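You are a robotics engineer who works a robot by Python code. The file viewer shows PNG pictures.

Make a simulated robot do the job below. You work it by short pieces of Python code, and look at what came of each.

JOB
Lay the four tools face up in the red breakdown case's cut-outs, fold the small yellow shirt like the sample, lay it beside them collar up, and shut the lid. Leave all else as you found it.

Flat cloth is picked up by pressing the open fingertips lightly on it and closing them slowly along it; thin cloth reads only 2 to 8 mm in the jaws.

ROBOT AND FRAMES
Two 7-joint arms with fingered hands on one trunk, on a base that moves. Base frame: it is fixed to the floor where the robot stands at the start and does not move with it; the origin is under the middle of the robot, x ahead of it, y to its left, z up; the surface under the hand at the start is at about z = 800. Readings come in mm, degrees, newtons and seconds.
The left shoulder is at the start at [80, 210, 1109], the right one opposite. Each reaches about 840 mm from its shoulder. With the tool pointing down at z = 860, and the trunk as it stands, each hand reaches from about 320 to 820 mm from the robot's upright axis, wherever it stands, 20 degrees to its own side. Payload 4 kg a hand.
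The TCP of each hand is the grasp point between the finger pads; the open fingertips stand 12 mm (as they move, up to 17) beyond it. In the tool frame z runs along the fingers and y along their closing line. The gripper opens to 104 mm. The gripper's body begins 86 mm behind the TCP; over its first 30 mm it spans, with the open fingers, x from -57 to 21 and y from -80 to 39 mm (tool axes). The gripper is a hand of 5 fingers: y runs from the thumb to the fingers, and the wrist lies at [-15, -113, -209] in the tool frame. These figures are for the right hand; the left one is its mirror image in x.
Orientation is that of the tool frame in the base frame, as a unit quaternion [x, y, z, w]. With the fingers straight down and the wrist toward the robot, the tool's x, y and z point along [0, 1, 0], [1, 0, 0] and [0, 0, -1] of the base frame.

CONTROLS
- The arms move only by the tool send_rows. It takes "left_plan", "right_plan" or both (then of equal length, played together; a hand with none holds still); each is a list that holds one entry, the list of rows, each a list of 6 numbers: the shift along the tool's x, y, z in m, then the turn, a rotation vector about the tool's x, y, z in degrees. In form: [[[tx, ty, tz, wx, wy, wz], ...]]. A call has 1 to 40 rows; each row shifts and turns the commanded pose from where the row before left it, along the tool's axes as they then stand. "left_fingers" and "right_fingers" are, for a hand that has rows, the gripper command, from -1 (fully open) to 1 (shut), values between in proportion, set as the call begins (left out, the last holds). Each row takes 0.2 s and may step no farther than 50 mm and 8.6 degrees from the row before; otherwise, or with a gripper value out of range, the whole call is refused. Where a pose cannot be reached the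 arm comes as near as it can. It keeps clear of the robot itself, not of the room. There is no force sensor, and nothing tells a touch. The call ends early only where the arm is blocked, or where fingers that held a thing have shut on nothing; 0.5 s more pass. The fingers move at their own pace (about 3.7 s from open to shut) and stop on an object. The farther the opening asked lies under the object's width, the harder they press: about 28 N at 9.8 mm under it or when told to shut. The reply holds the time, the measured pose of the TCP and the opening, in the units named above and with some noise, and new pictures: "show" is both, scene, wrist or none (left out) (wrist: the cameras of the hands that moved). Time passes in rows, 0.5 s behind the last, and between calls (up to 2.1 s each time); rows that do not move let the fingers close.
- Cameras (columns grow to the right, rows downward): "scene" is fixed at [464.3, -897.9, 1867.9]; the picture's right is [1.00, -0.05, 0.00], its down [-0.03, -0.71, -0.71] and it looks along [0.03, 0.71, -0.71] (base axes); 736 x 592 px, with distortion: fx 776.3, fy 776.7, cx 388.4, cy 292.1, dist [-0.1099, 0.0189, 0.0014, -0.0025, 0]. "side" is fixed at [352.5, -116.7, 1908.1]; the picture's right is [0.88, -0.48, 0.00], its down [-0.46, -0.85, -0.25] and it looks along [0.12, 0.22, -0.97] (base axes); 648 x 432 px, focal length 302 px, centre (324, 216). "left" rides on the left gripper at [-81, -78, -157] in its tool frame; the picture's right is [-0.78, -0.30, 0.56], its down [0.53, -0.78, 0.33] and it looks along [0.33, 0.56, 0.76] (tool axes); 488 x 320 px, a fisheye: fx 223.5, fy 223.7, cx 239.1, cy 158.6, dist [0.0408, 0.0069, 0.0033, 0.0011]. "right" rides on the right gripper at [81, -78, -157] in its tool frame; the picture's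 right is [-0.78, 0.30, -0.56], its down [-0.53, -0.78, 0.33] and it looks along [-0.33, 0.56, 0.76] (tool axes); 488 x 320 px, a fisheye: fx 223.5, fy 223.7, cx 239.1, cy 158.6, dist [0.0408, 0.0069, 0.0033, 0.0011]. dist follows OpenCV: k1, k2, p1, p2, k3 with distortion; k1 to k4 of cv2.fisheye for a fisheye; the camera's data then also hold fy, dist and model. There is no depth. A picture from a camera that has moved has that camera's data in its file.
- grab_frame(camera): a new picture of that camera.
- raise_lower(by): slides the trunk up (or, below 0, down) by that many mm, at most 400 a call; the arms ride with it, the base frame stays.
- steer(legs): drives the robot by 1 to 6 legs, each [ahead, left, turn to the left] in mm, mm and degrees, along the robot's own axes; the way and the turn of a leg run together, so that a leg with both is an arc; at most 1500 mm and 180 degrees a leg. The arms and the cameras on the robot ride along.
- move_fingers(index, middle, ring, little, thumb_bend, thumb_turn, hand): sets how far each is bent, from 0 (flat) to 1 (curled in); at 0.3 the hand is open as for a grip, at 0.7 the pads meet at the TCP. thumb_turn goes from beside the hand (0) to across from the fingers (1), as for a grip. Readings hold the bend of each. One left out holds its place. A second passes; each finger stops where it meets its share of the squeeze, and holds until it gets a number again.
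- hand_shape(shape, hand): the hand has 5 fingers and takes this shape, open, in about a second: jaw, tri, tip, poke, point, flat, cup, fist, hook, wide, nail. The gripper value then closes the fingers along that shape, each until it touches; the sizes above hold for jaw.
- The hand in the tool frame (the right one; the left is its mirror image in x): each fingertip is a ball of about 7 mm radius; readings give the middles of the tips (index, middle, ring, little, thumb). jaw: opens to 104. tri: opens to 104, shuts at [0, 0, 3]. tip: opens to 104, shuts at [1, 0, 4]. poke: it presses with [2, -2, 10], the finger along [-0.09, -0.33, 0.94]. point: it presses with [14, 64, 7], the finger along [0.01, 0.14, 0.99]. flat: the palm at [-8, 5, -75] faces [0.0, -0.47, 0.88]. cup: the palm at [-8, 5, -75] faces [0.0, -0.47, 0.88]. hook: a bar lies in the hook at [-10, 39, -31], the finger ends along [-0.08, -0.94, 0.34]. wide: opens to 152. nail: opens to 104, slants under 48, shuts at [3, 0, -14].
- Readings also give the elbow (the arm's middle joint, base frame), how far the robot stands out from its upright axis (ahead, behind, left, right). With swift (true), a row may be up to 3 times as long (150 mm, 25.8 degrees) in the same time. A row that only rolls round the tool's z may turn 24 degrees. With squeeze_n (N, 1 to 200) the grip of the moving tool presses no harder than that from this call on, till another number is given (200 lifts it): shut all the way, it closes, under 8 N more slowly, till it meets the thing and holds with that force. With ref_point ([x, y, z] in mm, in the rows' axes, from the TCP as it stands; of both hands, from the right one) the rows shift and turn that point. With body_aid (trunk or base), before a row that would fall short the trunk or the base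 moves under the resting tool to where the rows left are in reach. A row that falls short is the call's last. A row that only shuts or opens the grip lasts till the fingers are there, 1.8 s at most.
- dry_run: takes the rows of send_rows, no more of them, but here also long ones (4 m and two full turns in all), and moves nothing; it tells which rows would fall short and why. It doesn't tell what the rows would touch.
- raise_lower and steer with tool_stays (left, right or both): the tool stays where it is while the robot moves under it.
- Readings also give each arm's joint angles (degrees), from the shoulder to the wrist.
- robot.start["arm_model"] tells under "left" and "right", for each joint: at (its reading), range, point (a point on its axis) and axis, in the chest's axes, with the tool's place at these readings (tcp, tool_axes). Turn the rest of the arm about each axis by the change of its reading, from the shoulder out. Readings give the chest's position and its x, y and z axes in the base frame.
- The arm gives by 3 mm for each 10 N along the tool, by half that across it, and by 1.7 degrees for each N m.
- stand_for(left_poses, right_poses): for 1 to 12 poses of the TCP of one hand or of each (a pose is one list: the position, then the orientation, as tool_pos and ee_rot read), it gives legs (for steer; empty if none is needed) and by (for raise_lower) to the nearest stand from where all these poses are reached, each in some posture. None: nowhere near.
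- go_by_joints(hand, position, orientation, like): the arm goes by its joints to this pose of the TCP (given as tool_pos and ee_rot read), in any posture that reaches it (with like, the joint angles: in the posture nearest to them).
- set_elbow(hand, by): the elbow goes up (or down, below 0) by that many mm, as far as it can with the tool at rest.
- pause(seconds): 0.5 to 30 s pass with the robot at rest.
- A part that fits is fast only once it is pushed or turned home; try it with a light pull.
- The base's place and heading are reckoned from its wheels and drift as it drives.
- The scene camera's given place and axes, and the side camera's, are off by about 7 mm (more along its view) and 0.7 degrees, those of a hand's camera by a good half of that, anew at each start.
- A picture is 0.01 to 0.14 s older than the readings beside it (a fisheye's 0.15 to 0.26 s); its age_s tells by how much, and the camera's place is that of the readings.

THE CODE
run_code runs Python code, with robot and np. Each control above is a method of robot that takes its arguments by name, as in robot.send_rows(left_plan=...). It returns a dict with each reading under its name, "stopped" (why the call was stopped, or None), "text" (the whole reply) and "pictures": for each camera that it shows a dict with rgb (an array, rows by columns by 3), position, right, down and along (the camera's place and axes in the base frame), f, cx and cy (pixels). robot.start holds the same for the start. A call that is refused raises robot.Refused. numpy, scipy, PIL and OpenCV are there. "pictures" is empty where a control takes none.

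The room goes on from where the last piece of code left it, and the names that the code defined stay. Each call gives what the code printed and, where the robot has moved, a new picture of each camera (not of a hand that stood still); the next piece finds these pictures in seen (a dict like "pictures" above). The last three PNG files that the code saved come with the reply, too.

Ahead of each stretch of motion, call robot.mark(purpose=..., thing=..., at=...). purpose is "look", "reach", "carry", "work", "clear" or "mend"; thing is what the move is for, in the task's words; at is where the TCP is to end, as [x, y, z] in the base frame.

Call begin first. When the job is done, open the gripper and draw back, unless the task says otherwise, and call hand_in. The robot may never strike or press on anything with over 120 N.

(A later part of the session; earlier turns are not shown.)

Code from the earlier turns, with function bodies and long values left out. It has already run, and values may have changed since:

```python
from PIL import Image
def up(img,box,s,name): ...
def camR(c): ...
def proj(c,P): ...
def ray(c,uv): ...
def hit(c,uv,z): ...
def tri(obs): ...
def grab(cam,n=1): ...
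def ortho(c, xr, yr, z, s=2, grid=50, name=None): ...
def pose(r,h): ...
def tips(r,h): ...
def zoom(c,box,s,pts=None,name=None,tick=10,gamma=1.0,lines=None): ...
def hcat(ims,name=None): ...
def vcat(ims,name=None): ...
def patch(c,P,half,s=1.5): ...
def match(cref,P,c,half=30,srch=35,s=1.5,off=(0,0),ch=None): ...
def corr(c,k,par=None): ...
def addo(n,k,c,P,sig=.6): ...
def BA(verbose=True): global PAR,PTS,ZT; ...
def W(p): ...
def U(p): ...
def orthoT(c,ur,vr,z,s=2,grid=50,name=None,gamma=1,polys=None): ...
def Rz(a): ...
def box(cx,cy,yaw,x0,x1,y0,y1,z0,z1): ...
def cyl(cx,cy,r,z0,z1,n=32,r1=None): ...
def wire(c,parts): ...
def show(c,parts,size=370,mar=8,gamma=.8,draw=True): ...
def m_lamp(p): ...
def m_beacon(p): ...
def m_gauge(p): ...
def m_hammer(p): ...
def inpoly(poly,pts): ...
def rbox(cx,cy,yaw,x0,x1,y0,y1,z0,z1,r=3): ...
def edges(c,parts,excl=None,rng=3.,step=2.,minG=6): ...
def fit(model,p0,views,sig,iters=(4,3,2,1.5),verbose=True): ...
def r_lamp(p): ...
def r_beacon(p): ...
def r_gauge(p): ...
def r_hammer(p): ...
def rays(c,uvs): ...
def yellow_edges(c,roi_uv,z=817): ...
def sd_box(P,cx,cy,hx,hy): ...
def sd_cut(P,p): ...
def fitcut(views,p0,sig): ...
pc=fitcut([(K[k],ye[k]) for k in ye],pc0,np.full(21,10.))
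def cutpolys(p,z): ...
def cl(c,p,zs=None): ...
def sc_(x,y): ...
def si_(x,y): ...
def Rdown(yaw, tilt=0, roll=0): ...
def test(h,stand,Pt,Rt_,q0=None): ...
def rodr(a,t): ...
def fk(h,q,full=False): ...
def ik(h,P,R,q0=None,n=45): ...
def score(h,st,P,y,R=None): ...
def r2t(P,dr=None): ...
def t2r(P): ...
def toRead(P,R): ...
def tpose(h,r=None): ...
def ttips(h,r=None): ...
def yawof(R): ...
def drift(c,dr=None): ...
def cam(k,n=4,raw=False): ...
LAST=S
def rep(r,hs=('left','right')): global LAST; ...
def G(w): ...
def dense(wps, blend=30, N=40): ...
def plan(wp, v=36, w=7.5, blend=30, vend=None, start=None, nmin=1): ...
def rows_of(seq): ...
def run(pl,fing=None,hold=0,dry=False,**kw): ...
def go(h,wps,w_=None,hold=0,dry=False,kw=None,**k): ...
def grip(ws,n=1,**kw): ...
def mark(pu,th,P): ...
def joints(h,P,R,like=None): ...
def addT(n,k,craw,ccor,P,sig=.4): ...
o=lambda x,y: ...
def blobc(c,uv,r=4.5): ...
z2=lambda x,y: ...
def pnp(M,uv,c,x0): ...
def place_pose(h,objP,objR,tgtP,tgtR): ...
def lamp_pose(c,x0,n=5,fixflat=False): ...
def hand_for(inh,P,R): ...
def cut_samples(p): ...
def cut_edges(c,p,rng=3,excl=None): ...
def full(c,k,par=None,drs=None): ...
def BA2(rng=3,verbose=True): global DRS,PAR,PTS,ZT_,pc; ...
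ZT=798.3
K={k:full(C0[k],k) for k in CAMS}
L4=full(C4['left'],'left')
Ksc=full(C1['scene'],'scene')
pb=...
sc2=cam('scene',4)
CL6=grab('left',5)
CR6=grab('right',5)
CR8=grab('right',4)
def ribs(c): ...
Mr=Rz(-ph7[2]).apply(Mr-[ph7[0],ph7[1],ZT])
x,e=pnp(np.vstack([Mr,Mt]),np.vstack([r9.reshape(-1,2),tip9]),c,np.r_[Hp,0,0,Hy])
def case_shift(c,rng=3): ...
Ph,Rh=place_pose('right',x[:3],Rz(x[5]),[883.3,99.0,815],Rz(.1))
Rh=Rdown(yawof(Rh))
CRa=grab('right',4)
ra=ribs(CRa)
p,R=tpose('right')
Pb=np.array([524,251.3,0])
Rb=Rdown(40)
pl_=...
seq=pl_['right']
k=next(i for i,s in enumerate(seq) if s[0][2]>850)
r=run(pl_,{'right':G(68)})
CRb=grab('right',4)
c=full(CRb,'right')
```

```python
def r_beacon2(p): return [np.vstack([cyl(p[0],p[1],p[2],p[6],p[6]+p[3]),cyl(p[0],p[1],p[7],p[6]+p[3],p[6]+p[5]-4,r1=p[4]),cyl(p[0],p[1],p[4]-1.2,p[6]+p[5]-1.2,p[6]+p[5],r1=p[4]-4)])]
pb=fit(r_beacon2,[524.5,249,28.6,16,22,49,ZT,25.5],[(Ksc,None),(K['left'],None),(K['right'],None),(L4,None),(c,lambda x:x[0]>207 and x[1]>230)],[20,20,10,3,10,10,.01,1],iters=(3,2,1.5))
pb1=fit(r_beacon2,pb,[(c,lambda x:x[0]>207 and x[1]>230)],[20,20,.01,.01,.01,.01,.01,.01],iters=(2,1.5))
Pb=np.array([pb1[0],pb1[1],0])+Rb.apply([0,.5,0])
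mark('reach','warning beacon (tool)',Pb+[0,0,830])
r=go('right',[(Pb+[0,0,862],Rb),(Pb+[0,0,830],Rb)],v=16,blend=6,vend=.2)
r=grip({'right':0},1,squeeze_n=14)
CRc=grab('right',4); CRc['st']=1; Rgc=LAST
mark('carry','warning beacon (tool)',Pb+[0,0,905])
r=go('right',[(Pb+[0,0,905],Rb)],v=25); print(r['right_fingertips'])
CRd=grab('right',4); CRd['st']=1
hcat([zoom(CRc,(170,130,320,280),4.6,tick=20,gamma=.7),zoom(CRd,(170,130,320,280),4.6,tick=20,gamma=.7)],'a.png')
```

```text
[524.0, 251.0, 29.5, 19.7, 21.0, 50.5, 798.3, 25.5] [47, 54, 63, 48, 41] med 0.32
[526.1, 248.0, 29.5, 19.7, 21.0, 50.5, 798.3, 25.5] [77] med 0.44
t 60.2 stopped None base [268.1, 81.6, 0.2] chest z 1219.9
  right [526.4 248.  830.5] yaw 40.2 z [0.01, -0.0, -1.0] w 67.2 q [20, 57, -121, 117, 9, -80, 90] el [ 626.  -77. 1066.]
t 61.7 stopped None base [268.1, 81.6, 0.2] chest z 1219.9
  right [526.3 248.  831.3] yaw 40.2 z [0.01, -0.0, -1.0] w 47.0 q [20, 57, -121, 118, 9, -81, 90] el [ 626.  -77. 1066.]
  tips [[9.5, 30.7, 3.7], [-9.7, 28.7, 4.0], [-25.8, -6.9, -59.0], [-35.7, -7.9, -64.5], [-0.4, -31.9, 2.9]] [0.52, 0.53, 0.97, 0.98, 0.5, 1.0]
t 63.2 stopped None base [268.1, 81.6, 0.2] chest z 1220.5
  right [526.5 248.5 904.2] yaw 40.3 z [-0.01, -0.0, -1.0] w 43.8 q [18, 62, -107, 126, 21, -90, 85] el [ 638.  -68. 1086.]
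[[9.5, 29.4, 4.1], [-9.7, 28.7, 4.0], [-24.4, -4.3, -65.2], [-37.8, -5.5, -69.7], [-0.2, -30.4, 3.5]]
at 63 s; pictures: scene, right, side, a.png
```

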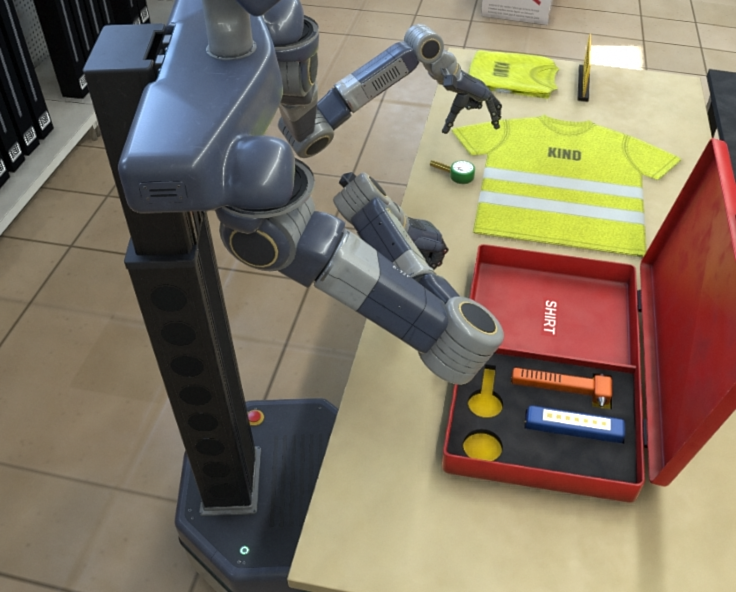

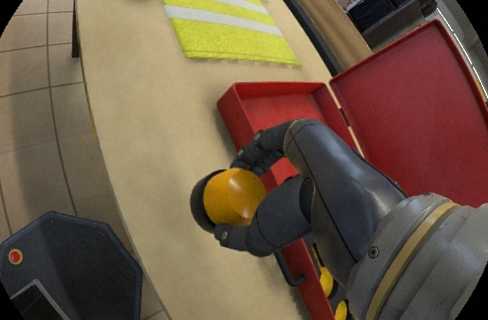

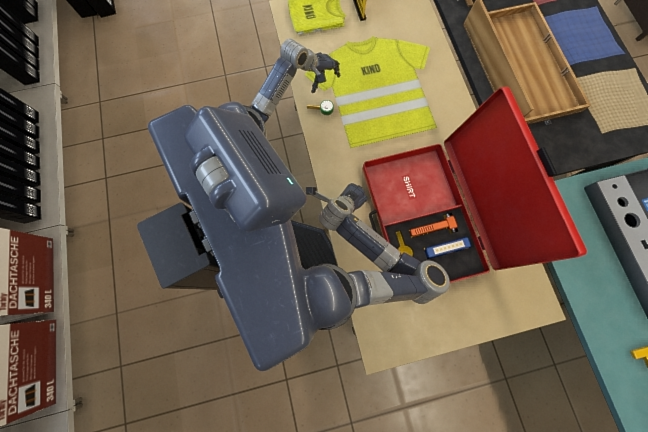

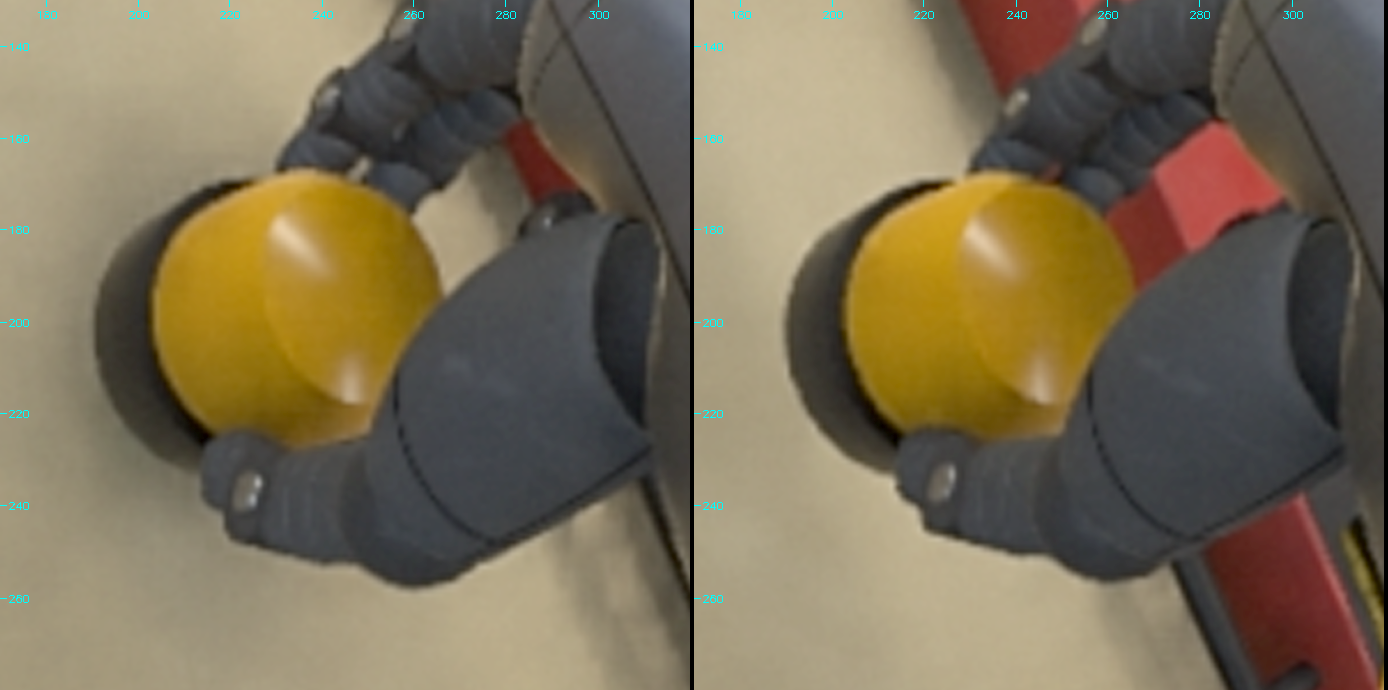

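```python
cc=full(CRc,'right'); exB=lambda x:(x[0]>212 and x[1]>205) or x[0]>258 or (x[0]>228 and x[1]<170 and False)
pb2=fit(r_beacon2,pb1,[(cc,exB)],[20,20,.01,.01,.01,.01,.01,.01],iters=(3,2,1.5))
p,R=tpose('right',Rgc); BeaIn=R.inv().apply(np.array([pb2[0],pb2[1],ZT])-p); print(BeaIn)
dsc=case_shift(cam('scene'))
Rb2=Rdown(45); Pt=np.array([694.3+dsc[0],-49.6+dsc[1],842])-Rb2.apply(BeaIn); print(Pt)
wp=[(np.array([560,190,920]),Rb),(Pt*[1,1,0]+[-3,5,920],Rb2),(Pt,Rb2)]
r=go('right',wp,dry=True)
mark('carry','warning beacon (tool)',Pt)
r=go('right',wp,v=36,blend=30); print(r['right_fingertips'])
CRe=grab('right',4); CRe['st']=1; c=full(CRe,'right'); dcs=case_shift(c)
p,R=tpose('right'); Bp=p+R.apply(BeaIn); pp=pb2.copy(); pp[[0,1,6]]=Bp
pp=fit(r_beacon2,pp,[(c,exB)],[5,5,.01,.01,.01,.01,.3,.01],iters=(2,1.5)); print(Bp)
zoom(c,(60,30,340,300),4,lines=cl(c,pc)+[proj(c,W(cyl(pp[0],pp[1],29,pp[6],pp[6])[:33]))],name='a.png',tick=20,gamma=.7)
```

```text
[526.0, 249.6, 29.5, 19.7, 21.0, 50.5, 798.3, 25.5] [54] med 0.16
[ 1.6  0.7 33. ]
case shift [-1.22, -0.22, 0.3, 0.32] 78
[693.7 -51.4 875. ]
13 rows: every row is in reach
right fingertips at the last pose, as now bent (base frame): [[675.0, -199.0, 869.0], [685.0, -215.0, 869.0], [664.0, -245.0, 938.0], [669.0, -256.0, 943.0], [628.0, -237.0, 870.0]]
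t 68.6 stopped None base [268.1, 81.6, 0.2] chest z 1219.9
  right [692.1 -51.7 873.3] yaw 44.4 z [0.0, 0.01, -1.0] w 43.8 q [61, 8, -25, 112, 38, -99, -53] el [381. -57. 920.]
[[9.5, 29.4, 4.1], [-9.7, 28.7, 4.0], [-24.4, -4.3, -65.2], [-37.8, -5.5, -69.7], [-0.2, -30.4, 3.5]]
case shift [-0.63, 0.45, 0.52, 0.14] 72
[689.1, -50.3, 29.5, 19.7, 21.0, 50.5, 844.5, 25.5] [50] med 0.18
[691.6 -50.  840.3]
at 69 s; pictures: scene, right, side, a.png
```

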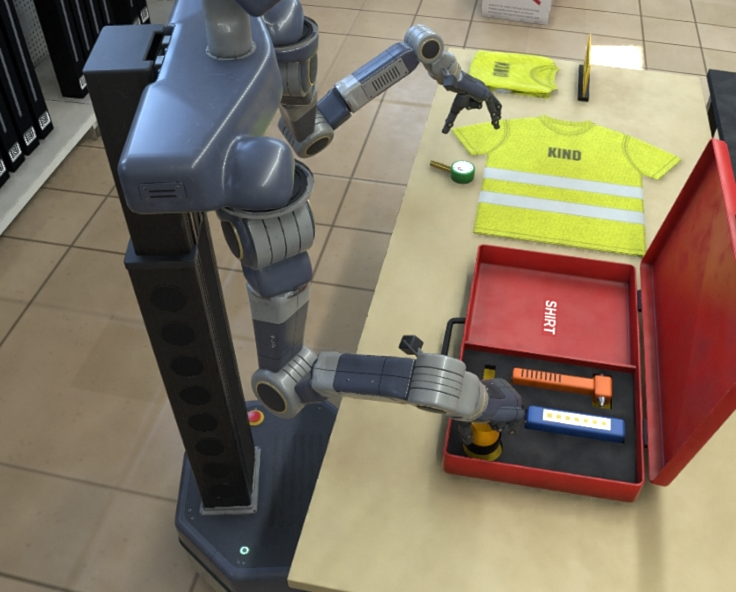

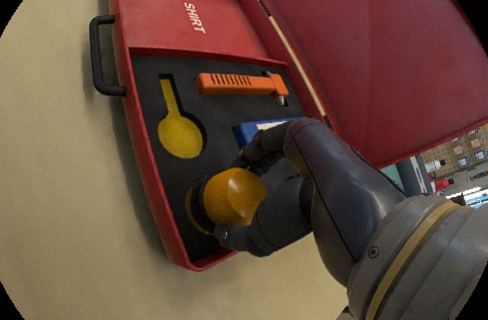

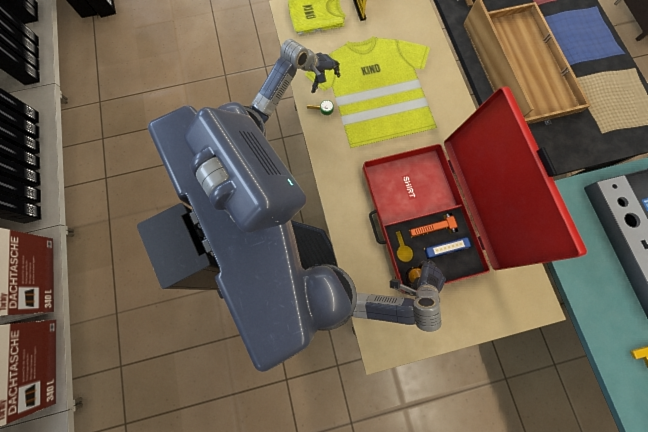

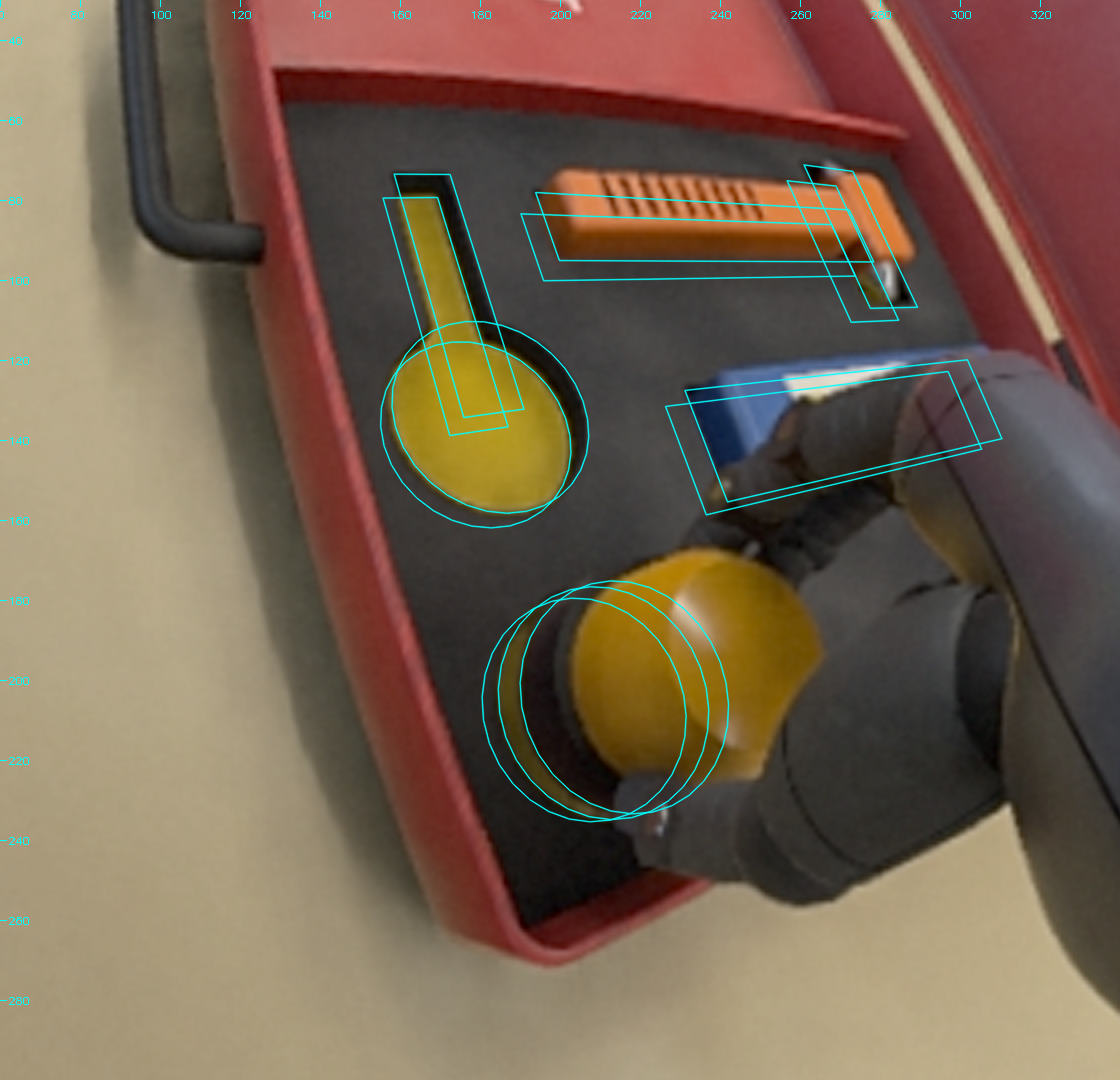

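```python
Rb2=Rdown(44.5); Pt=np.array([693.8,-49.4,812.8])-Rb2.apply(BeaIn); print(Pt)
mark('carry','warning beacon (tool)',Pt)
r=go('right',[(Pt+[0,0,17],Rb2),(Pt,Rb2)],v=8,blend=4,vend=.2); print(r['right_fingertips'])
CRf=grab('right',4); CRf['st']=1; c=full(CRf,'right')
hcat([zoom(CRe,(170,130,320,280),4.6,tick=20,gamma=.5),zoom(c,(170,130,320,280),4.6,tick=20,gamma=.5,lines=cl(c,pc,[824]))],'a.png')
```

```text
[694.4 -51.  845.8]
t 70.4 stopped None base [268.1, 81.5, 0.2] chest z 1219.9
  right [694.9 -50.2 845.4] yaw 44.8 z [-0.0, 0.0, -1.0] w 43.8 q [61, 5, -25, 108, 36, -95, -57] el [372. -48. 920.]
[[9.5, 29.4, 4.1], [-9.7, 28.7, 4.0], [-24.4, -4.3, -65.2], [-37.8, -5.5, -69.7], [-0.2, -30.4, 3.5]]
at 70 s; pictures: scene, right, side, a.png
```

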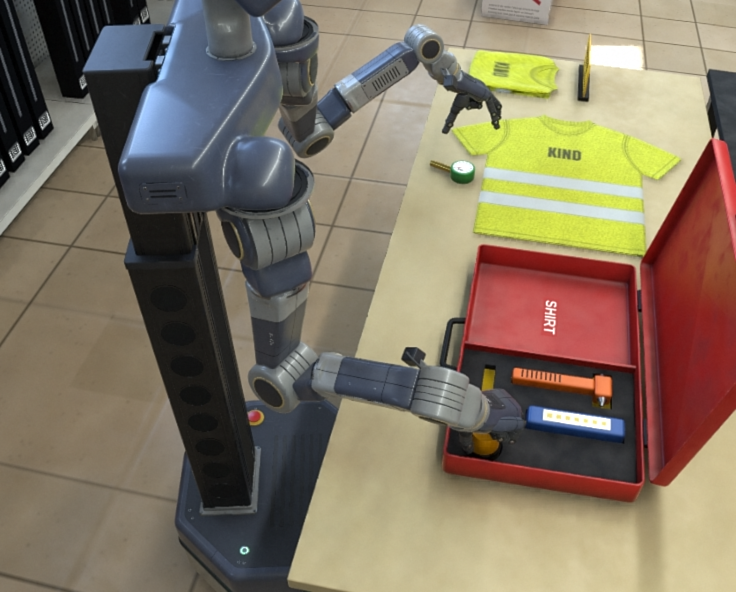

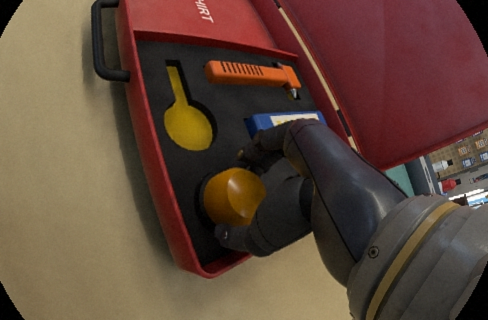

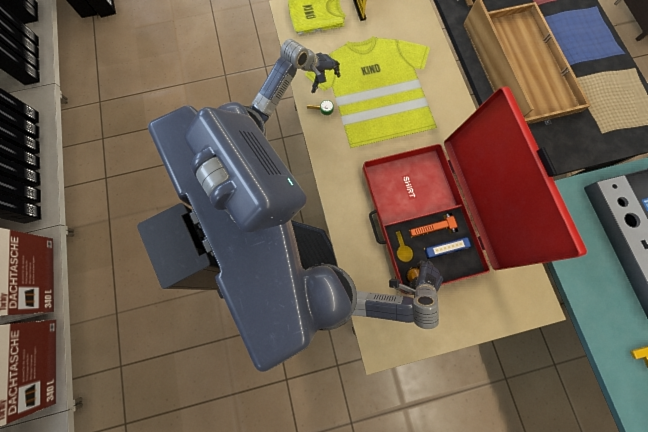

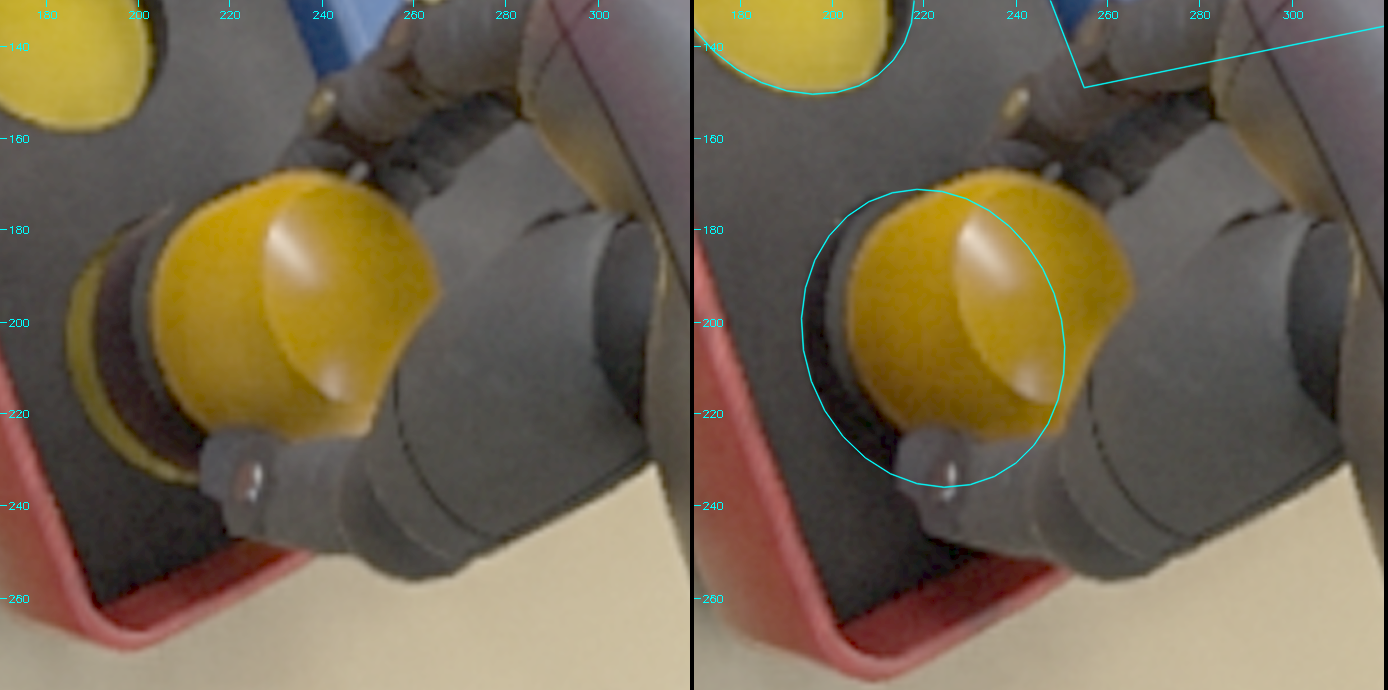

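```python
cl6=full(CL6,'left')
pg=fit(r_gauge,[563,683,162,25.7,27.5,82,11,ZT],[(cl6,None),(full(CR6,'right'),None),(full(CR8,'right'),None),(sc2,None)],[20,20,10,2,3,3,3,.01],iters=(4,3,2,1.5))
pg1=fit(r_gauge,pg,[(cl6,None)],[20,20,10,.01,.01,.01,.01,.01],iters=(2,1.5))
hcat([show(k,m_gauge(pg),480) for k in (cl6,full(CR6,'right'),sc2)],'a.png')
Rg=Rdown(pg[2]-180+41); Pg=np.array([(pg[0]+pg1[0])/2,(pg[1]+pg1[1])/2,0])+Rg.apply([0,.5,0]); print(Pg,yawof(Rg))
mark('clear','warning beacon (tool)',tpose('right')[0])
r=grip({'right':60},1)
p,R=tpose('right'); pL,RL=tpose('left')
mark('reach','tyre gauge (tool)',Pg+[0,0,850])
pl_=plan({'right':[(p+[0,0,75],R),(np.array([640,-190,960]),Rdown(30))],'left':[((pL+Pg+[0,0,880])/2,Rg),(Pg+[0,0,850],Rg)]},v=34,blend=25)
r=run(pl_,{'left':G(72)})
CL7=grab('left',4); CL7['st']=1; cl7=full(CL7,'left')
show_=show(cl7,m_gauge(pg),600,mar=20); Image.fromarray(show_).save('b.png')
```

```text
[564.2, 681.5, 159.5, 25.7, 29.0, 81.9, 11.5, 798.3] [98, 98, 92, 54] med 0.39
[565.0, 682.1, 160.4, 25.6, 29.0, 81.9, 11.5, 798.3] [106] med 0.21
[565.1 682.    0. ] 20.497799897302205
t 71.9 stopped None base [268.1, 81.6, 0.2] chest z 1219.9
  right [694.4 -50.5 845.5] yaw 44.8 z [-0.0, 0.0, -1.0] w 61.0 q [61, 5, -25, 108, 36, -95, -57] el [372. -48. 920.]
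  tips [[9.3, 36.8, 4.3], [-9.6, 38.2, 4.8], [-24.9, -7.0, -58.3], [-36.1, -8.8, -62.4], [-0.2, -37.6, 3.0]] [0.47, 0.46, 0.97, 0.97, 0.46, 1.0]
t 74.1 stopped None base [268.1, 81.6, 0.2] chest z 1219.2
  right [ 639.8 -190.5  960. ] yaw 30.1 z [0.0, 0.0, -1.0] w 61.0 q [88, 25, -26, 115, 54, -115, -46] el [ 394. -143.  940.]
  left [565.1 681.1 850. ] yaw 20.2 z [0.0, -0.0, -1.0] w 71.5 q [83, 25, -54, 95, 33, -74, -19] el [234. 485. 943.]
at 74 s; pictures: scene, right, left, side, a.png, b.png
```

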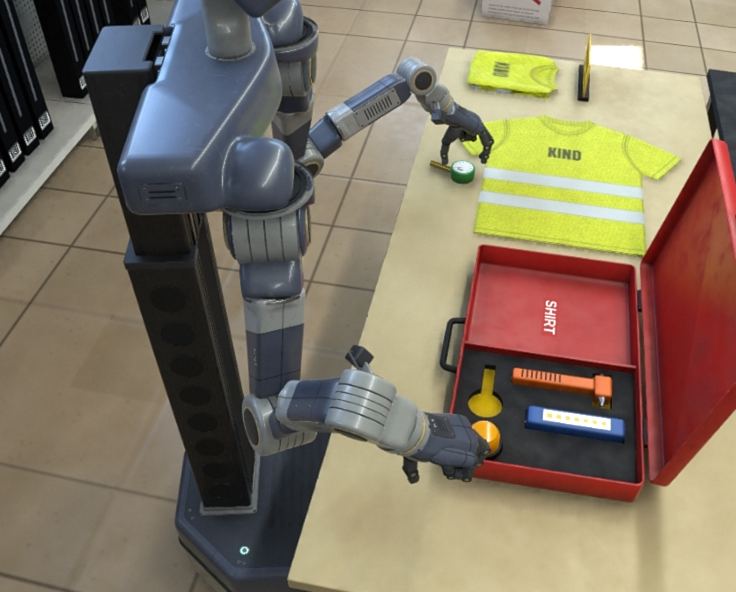

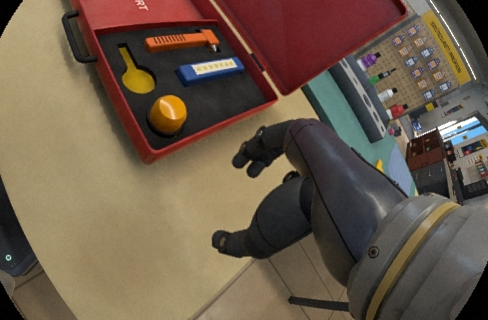

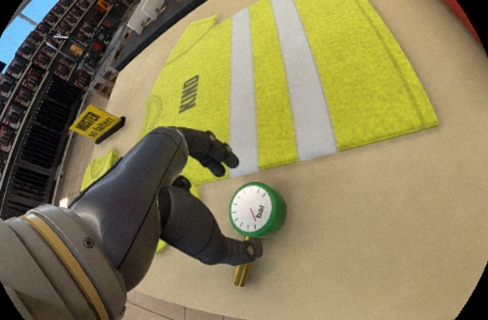

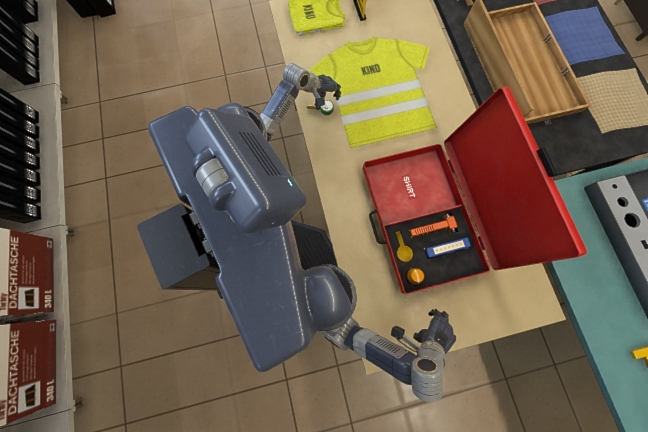

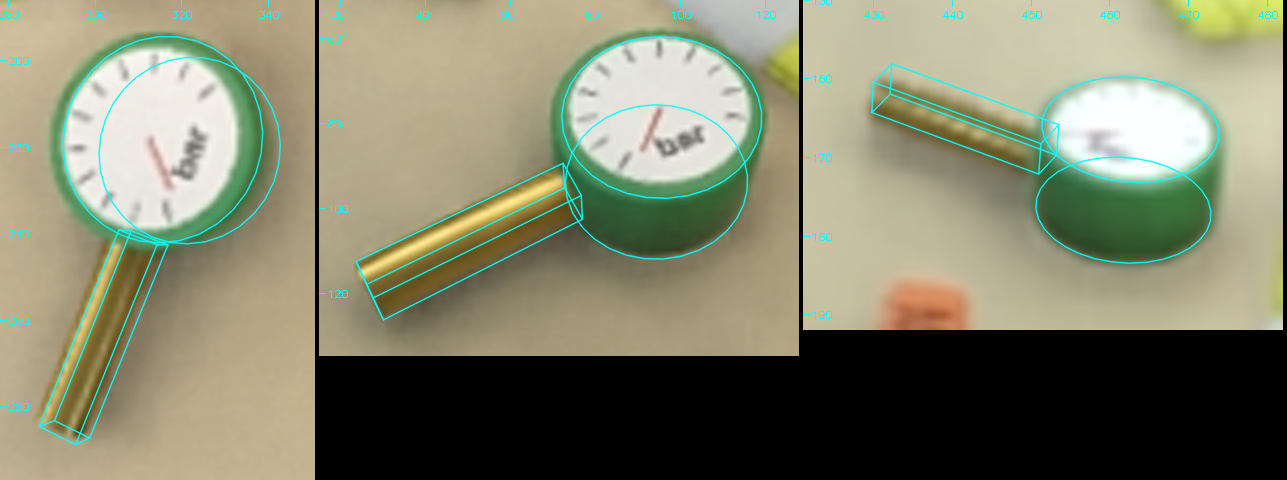

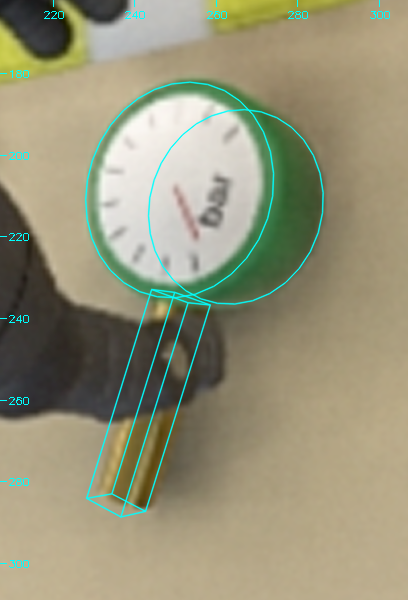

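```python
Pg=np.array([564.6,681.8,0])+Rg.apply([0,.5,0])
mark('reach','tyre gauge (tool)',Pg+[0,0,819.5])
r=go('left',[(Pg+[0,0,819.5],Rg)],v=12,vend=.2)
r=grip({'left':0},1,squeeze_n=20)
CL8=grab('left',4); CL8['st']=1; Rg8=LAST
mark('carry','tyre gauge (tool)',Pg+[0,0,900])
r=go('left',[(Pg+[0,0,900],Rg)],v=25); print(r['left_fingertips'])
CL9=grab('left',4); CL9['st']=1
hcat([zoom(CL8,(160,130,310,300),4.6,tick=20,gamma=.7),zoom(CL9,(160,130,310,300),4.6,tick=20,gamma=.7)],'a.png')
```

```text
t 75.6 stopped None base [268.1, 81.6, 0.2] chest z 1219.5
  left [564.4 682.  819.8] yaw 20.3 z [-0.0, 0.01, -1.0] w 71.5 q [85, 22, -56, 92, 32, -69, -22] el [232. 471. 938.]
t 77.5 stopped None base [268.1, 81.6, 0.2] chest z 1219.5
  left [564.4 681.9 820.1] yaw 20.3 z [-0.0, 0.01, -1.0] w 44.0 q [85, 23, -56, 92, 32, -69, -22] el [231. 472. 938.]
  tips [[-8.8, 29.6, 4.6], [8.7, 30.3, 4.3], [23.5, -7.1, -60.0], [34.8, -7.7, -66.6], [0.6, -31.6, 2.7]] [0.52, 0.53, 0.99, 1.0, 0.55, 1.0]
t 79.2 stopped None base [268.1, 81.6, 0.2] chest z 1219.5
  left [565.4 682.2 899.4] yaw 20.6 z [-0.0, -0.0, -1.0] w 43.5 q [81, 31, -51, 99, 36, -81, -13] el [237. 514. 957.]
[[-8.8, 29.6, 4.6], [8.1, 29.8, 4.0], [25.4, -5.3, -65.1], [37.4, -6.2, -70.8], [0.6, -31.6, 2.7]]
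at 79 s; pictures: scene, left, side, a.png
```

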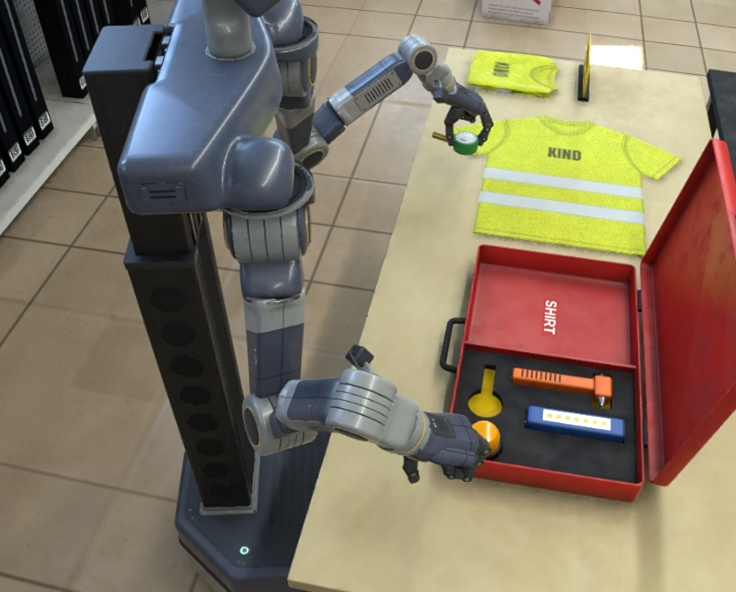

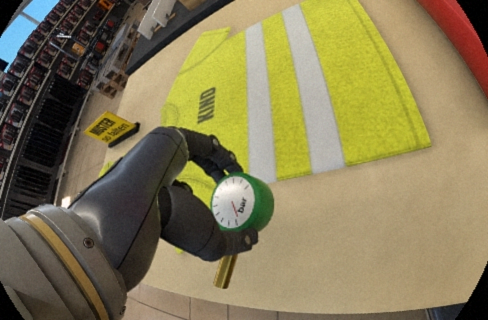

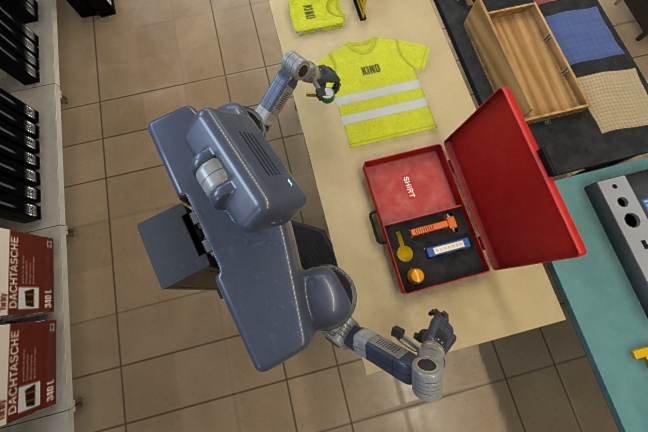

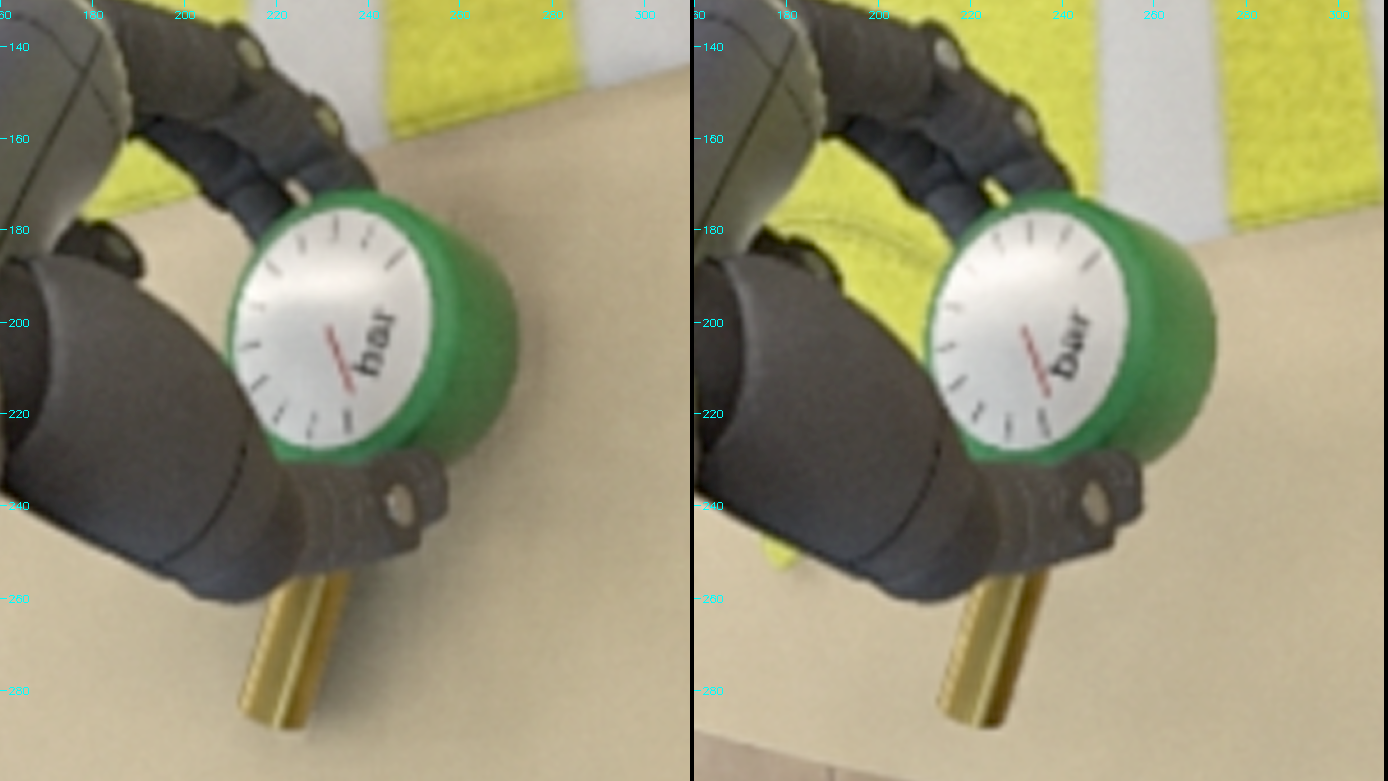

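```python
c8=full(CL8,'left'); exG=lambda x:(x[0]<222 and 200<x[1]<265) or (225<x[1]<258 and x[0]<260) or (x[1]<186 and 212<x[0]<244)
pg8=fit(r_gauge,[564.6,681.8,159.5,26,29.5,82,11.5,ZT],[(c8,exG)],[9,9,9,.01,.01,.5,.01,.01],iters=(3,2,1.5))
p,R=tpose('left',Rg8); GauIn=(R.inv().apply(np.array([pg8[0],pg8[1],ZT])-p),R.inv()*Rz(pg8[2])); print(GauIn[0])
Ph,Rh=hand_for(GauIn,[688.6,35.2,846],Rz(90.3)); Rh=Rdown(yawof(Rh)); print(Ph,yawof(Rh))
wp=[(np.array([620,450,925]),Rdown(-10)),(Ph*[1,1,0]+[-3,10,918],Rdown(yawof(Rh)+2)),(Ph,Rh)]
r=go('left',wp,dry=True)
mark('carry','tyre gauge (tool)',Ph)
r=go('left',wp,v=42,blend=35); print(r['left_fingertips'])
CLa=grab('left',5); CLa['st']=1; c=full(CLa,'left'); dcs=case_shift(c)
p,R=tpose('left'); Gp=p+R.apply(GauIn[0]); Gy=np.degrees((R*GauIn[1]).as_rotvec()[2]); pp=pg8.copy(); pp[[0,1,2,7]]=Gp[0],Gp[1],Gy,Gp[2]; print(pp)
hcat([zoom(c,(150,100,380,320),4,lines=cl(c,pc,[824])+wire(c,m_gauge(pp)),tick=20,gamma=.6),zoom(CL9,(160,130,310,300),3.4,tick=20,gamma=.7)],'a.png')
```

```text
[564.8, 682.3, 160.8, 26.0, 29.5, 79.9, 11.5, 798.3] [63] med 0.12
[ 0.1  0.5 21.8]
[688.1  35.5 867.8] -50.228812096643516
22 rows: every row is in reach
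left fingertips at the last pose, as now bent (base frame): [[678.0, -166.0, 864.0], [694.0, -159.0, 864.0], [694.0, -120.0, 933.0], [704.0, -114.0, 938.0], [660.0, -107.0, 865.0]]
t 84.1 stopped None base [268.1, 81.6, 0.2] chest z 1219.5
  left [689.6  35.9 868.2] yaw -49.9 z [0.0, 0.0, -1.0] w 42.8 q [-13, 50, -64, 74, 37, -62, 11] el [ 489.  394. 1019.]
[[-8.8, 29.6, 4.6], [8.1, 28.6, 3.7], [25.2, -4.6, -65.1], [36.8, -5.2, -70.4], [-0.8, -31.3, 2.9]]
case shift [3.35, 2.42, -4.65, 0.65] 29
[690.   35.5  90.6  26.   29.5  79.9  11.5 846.4]
at 84 s; pictures: scene, left, side, a.png
```

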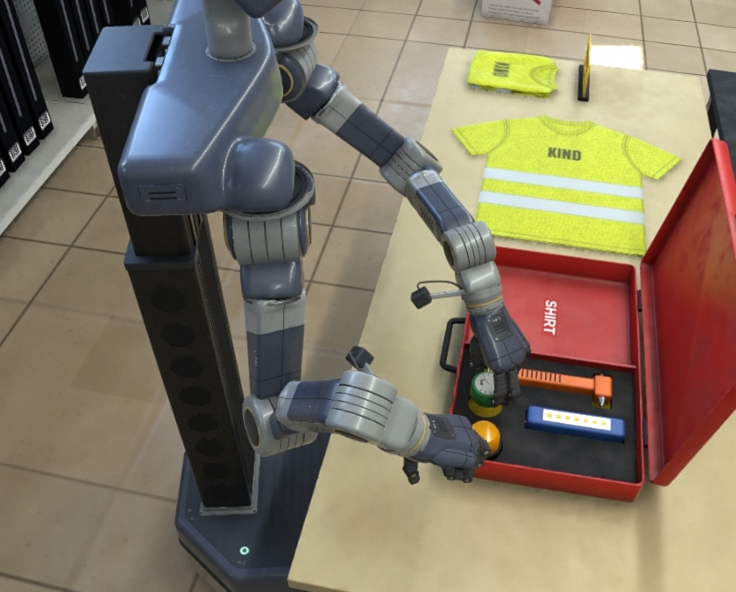

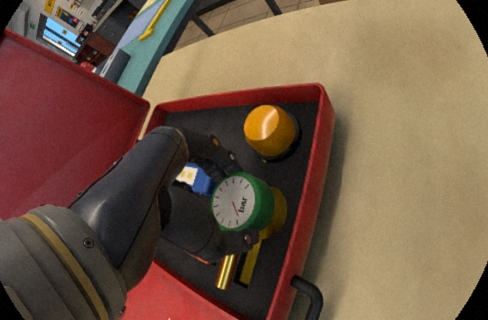

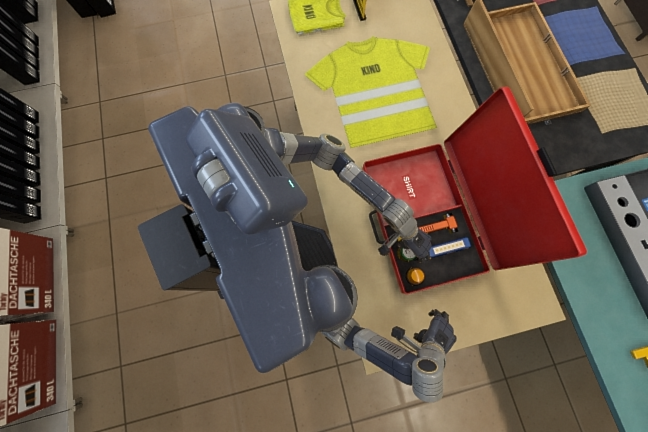

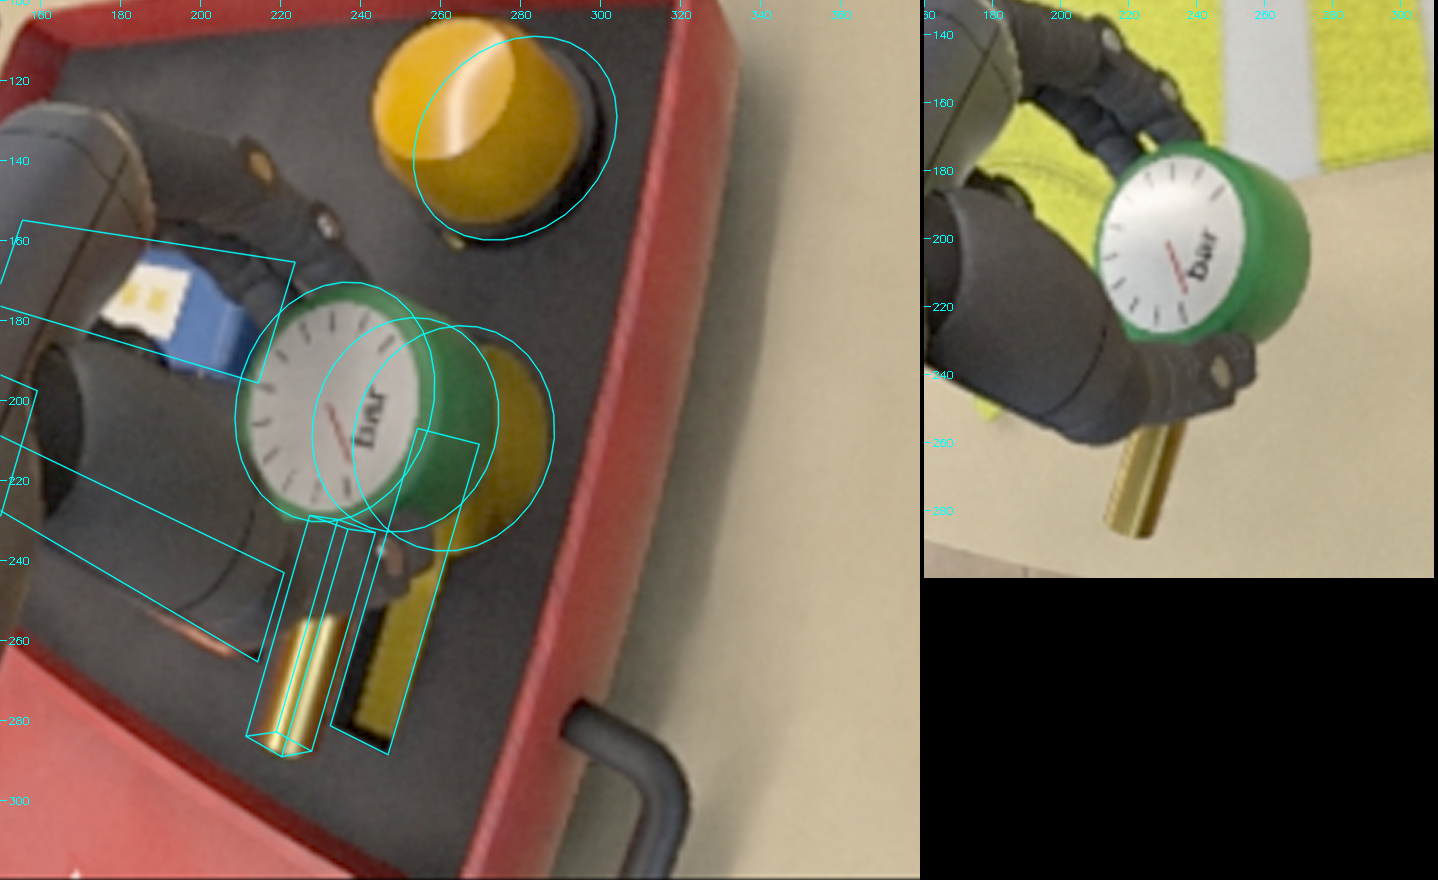

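```python
p,R=tpose('left'); Ph=np.array([p[0]+.1,p[1],836.5])
mark('carry','tyre gauge (tool)',Ph)
r=go('left',[(Ph,R)],v=8,vend=.2); print(r['left_fingertips'])
CLb=grab('left',5); CLb['st']=1; c=full(CLb,'left')
hcat([zoom(c,(150,100,330,320),4,tick=20,gamma=.6),zoom(cam('scene'),(445,340,545,470),6,gamma=.7)],'a.png')
```

```text
t 85.9 stopped None base [268.1, 81.6, 0.2] chest z 1219.5
  left [688.9  36.5 836.4] yaw -49.9 z [0.0, 0.0, -1.0] w 42.8 q [-13, 47, -65, 72, 35, -58, 10] el [ 478.  394. 1008.]
[[-8.8, 29.6, 4.6], [9.0, 28.7, 3.5], [25.2, -4.6, -65.1], [36.8, -5.2, -70.4], [0.0, -32.5, 3.2]]
at 86 s; pictures: scene, left, side, a.png
```

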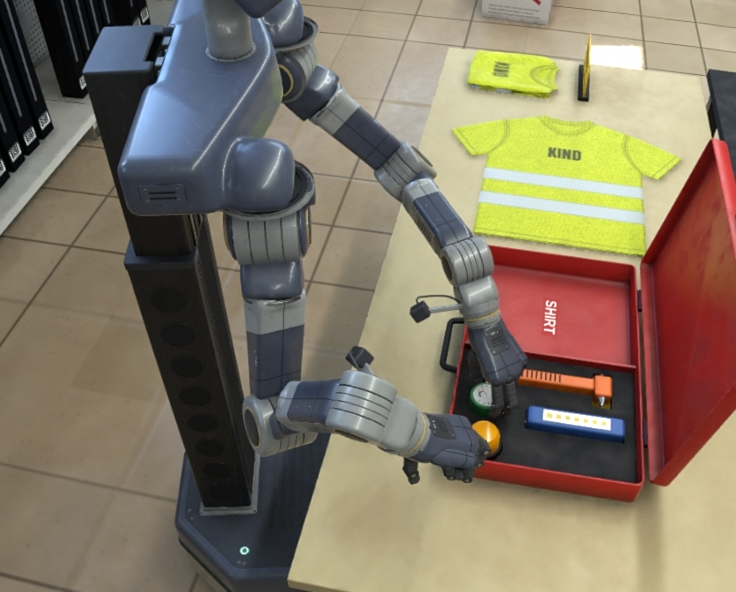

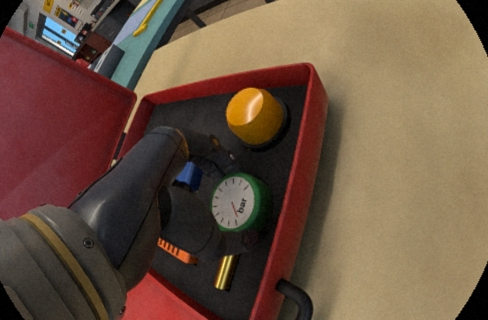

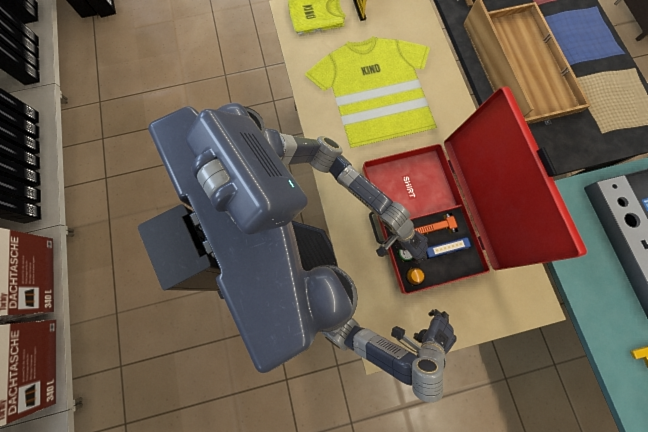

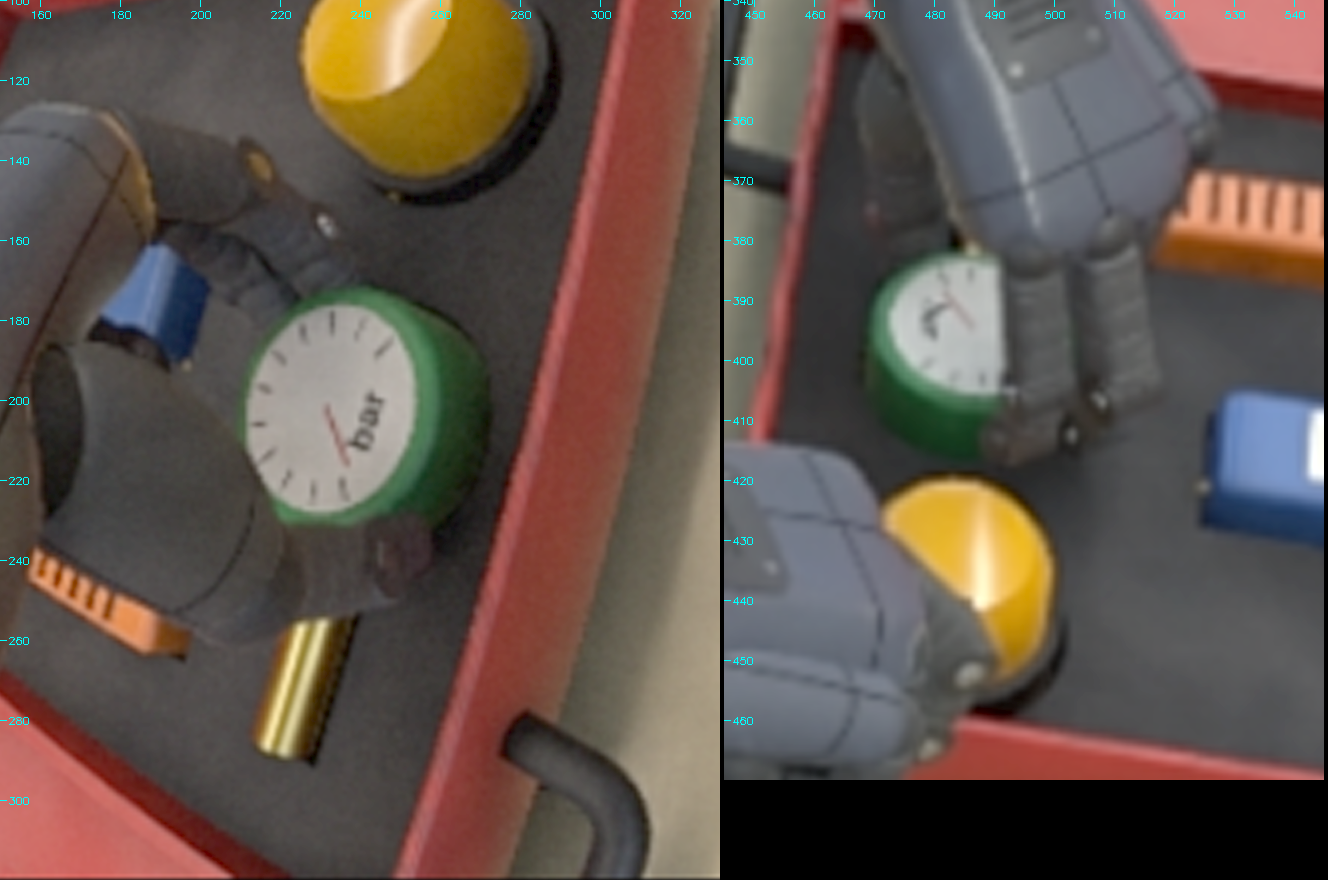

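```python
scN=cam('scene',8); siN=cam('side',8)
orthoT(scN,(440,1130),(380,1320),801,1.55,50,'a.png')
hcat([orthoT(k,(480,860),(1020,1320),828,2.3,20) for k in (scN,siN)],'b.png')
vcat([hcat([zoom(scN,(462,42,566,108),8,tick=10,gamma=1.3),zoom(siN,(284,0,352,40),9,tick=10,gamma=1.3)]),hcat([zoom(full(CL6,'left'),(90,90,170,180),5),zoom(cl7,(60,95,140,200),5),zoom(L4,(100,130,200,200),5)])],'c.png')
```

```text
at 86 s; pictures: a.png, b.png, c.png
```

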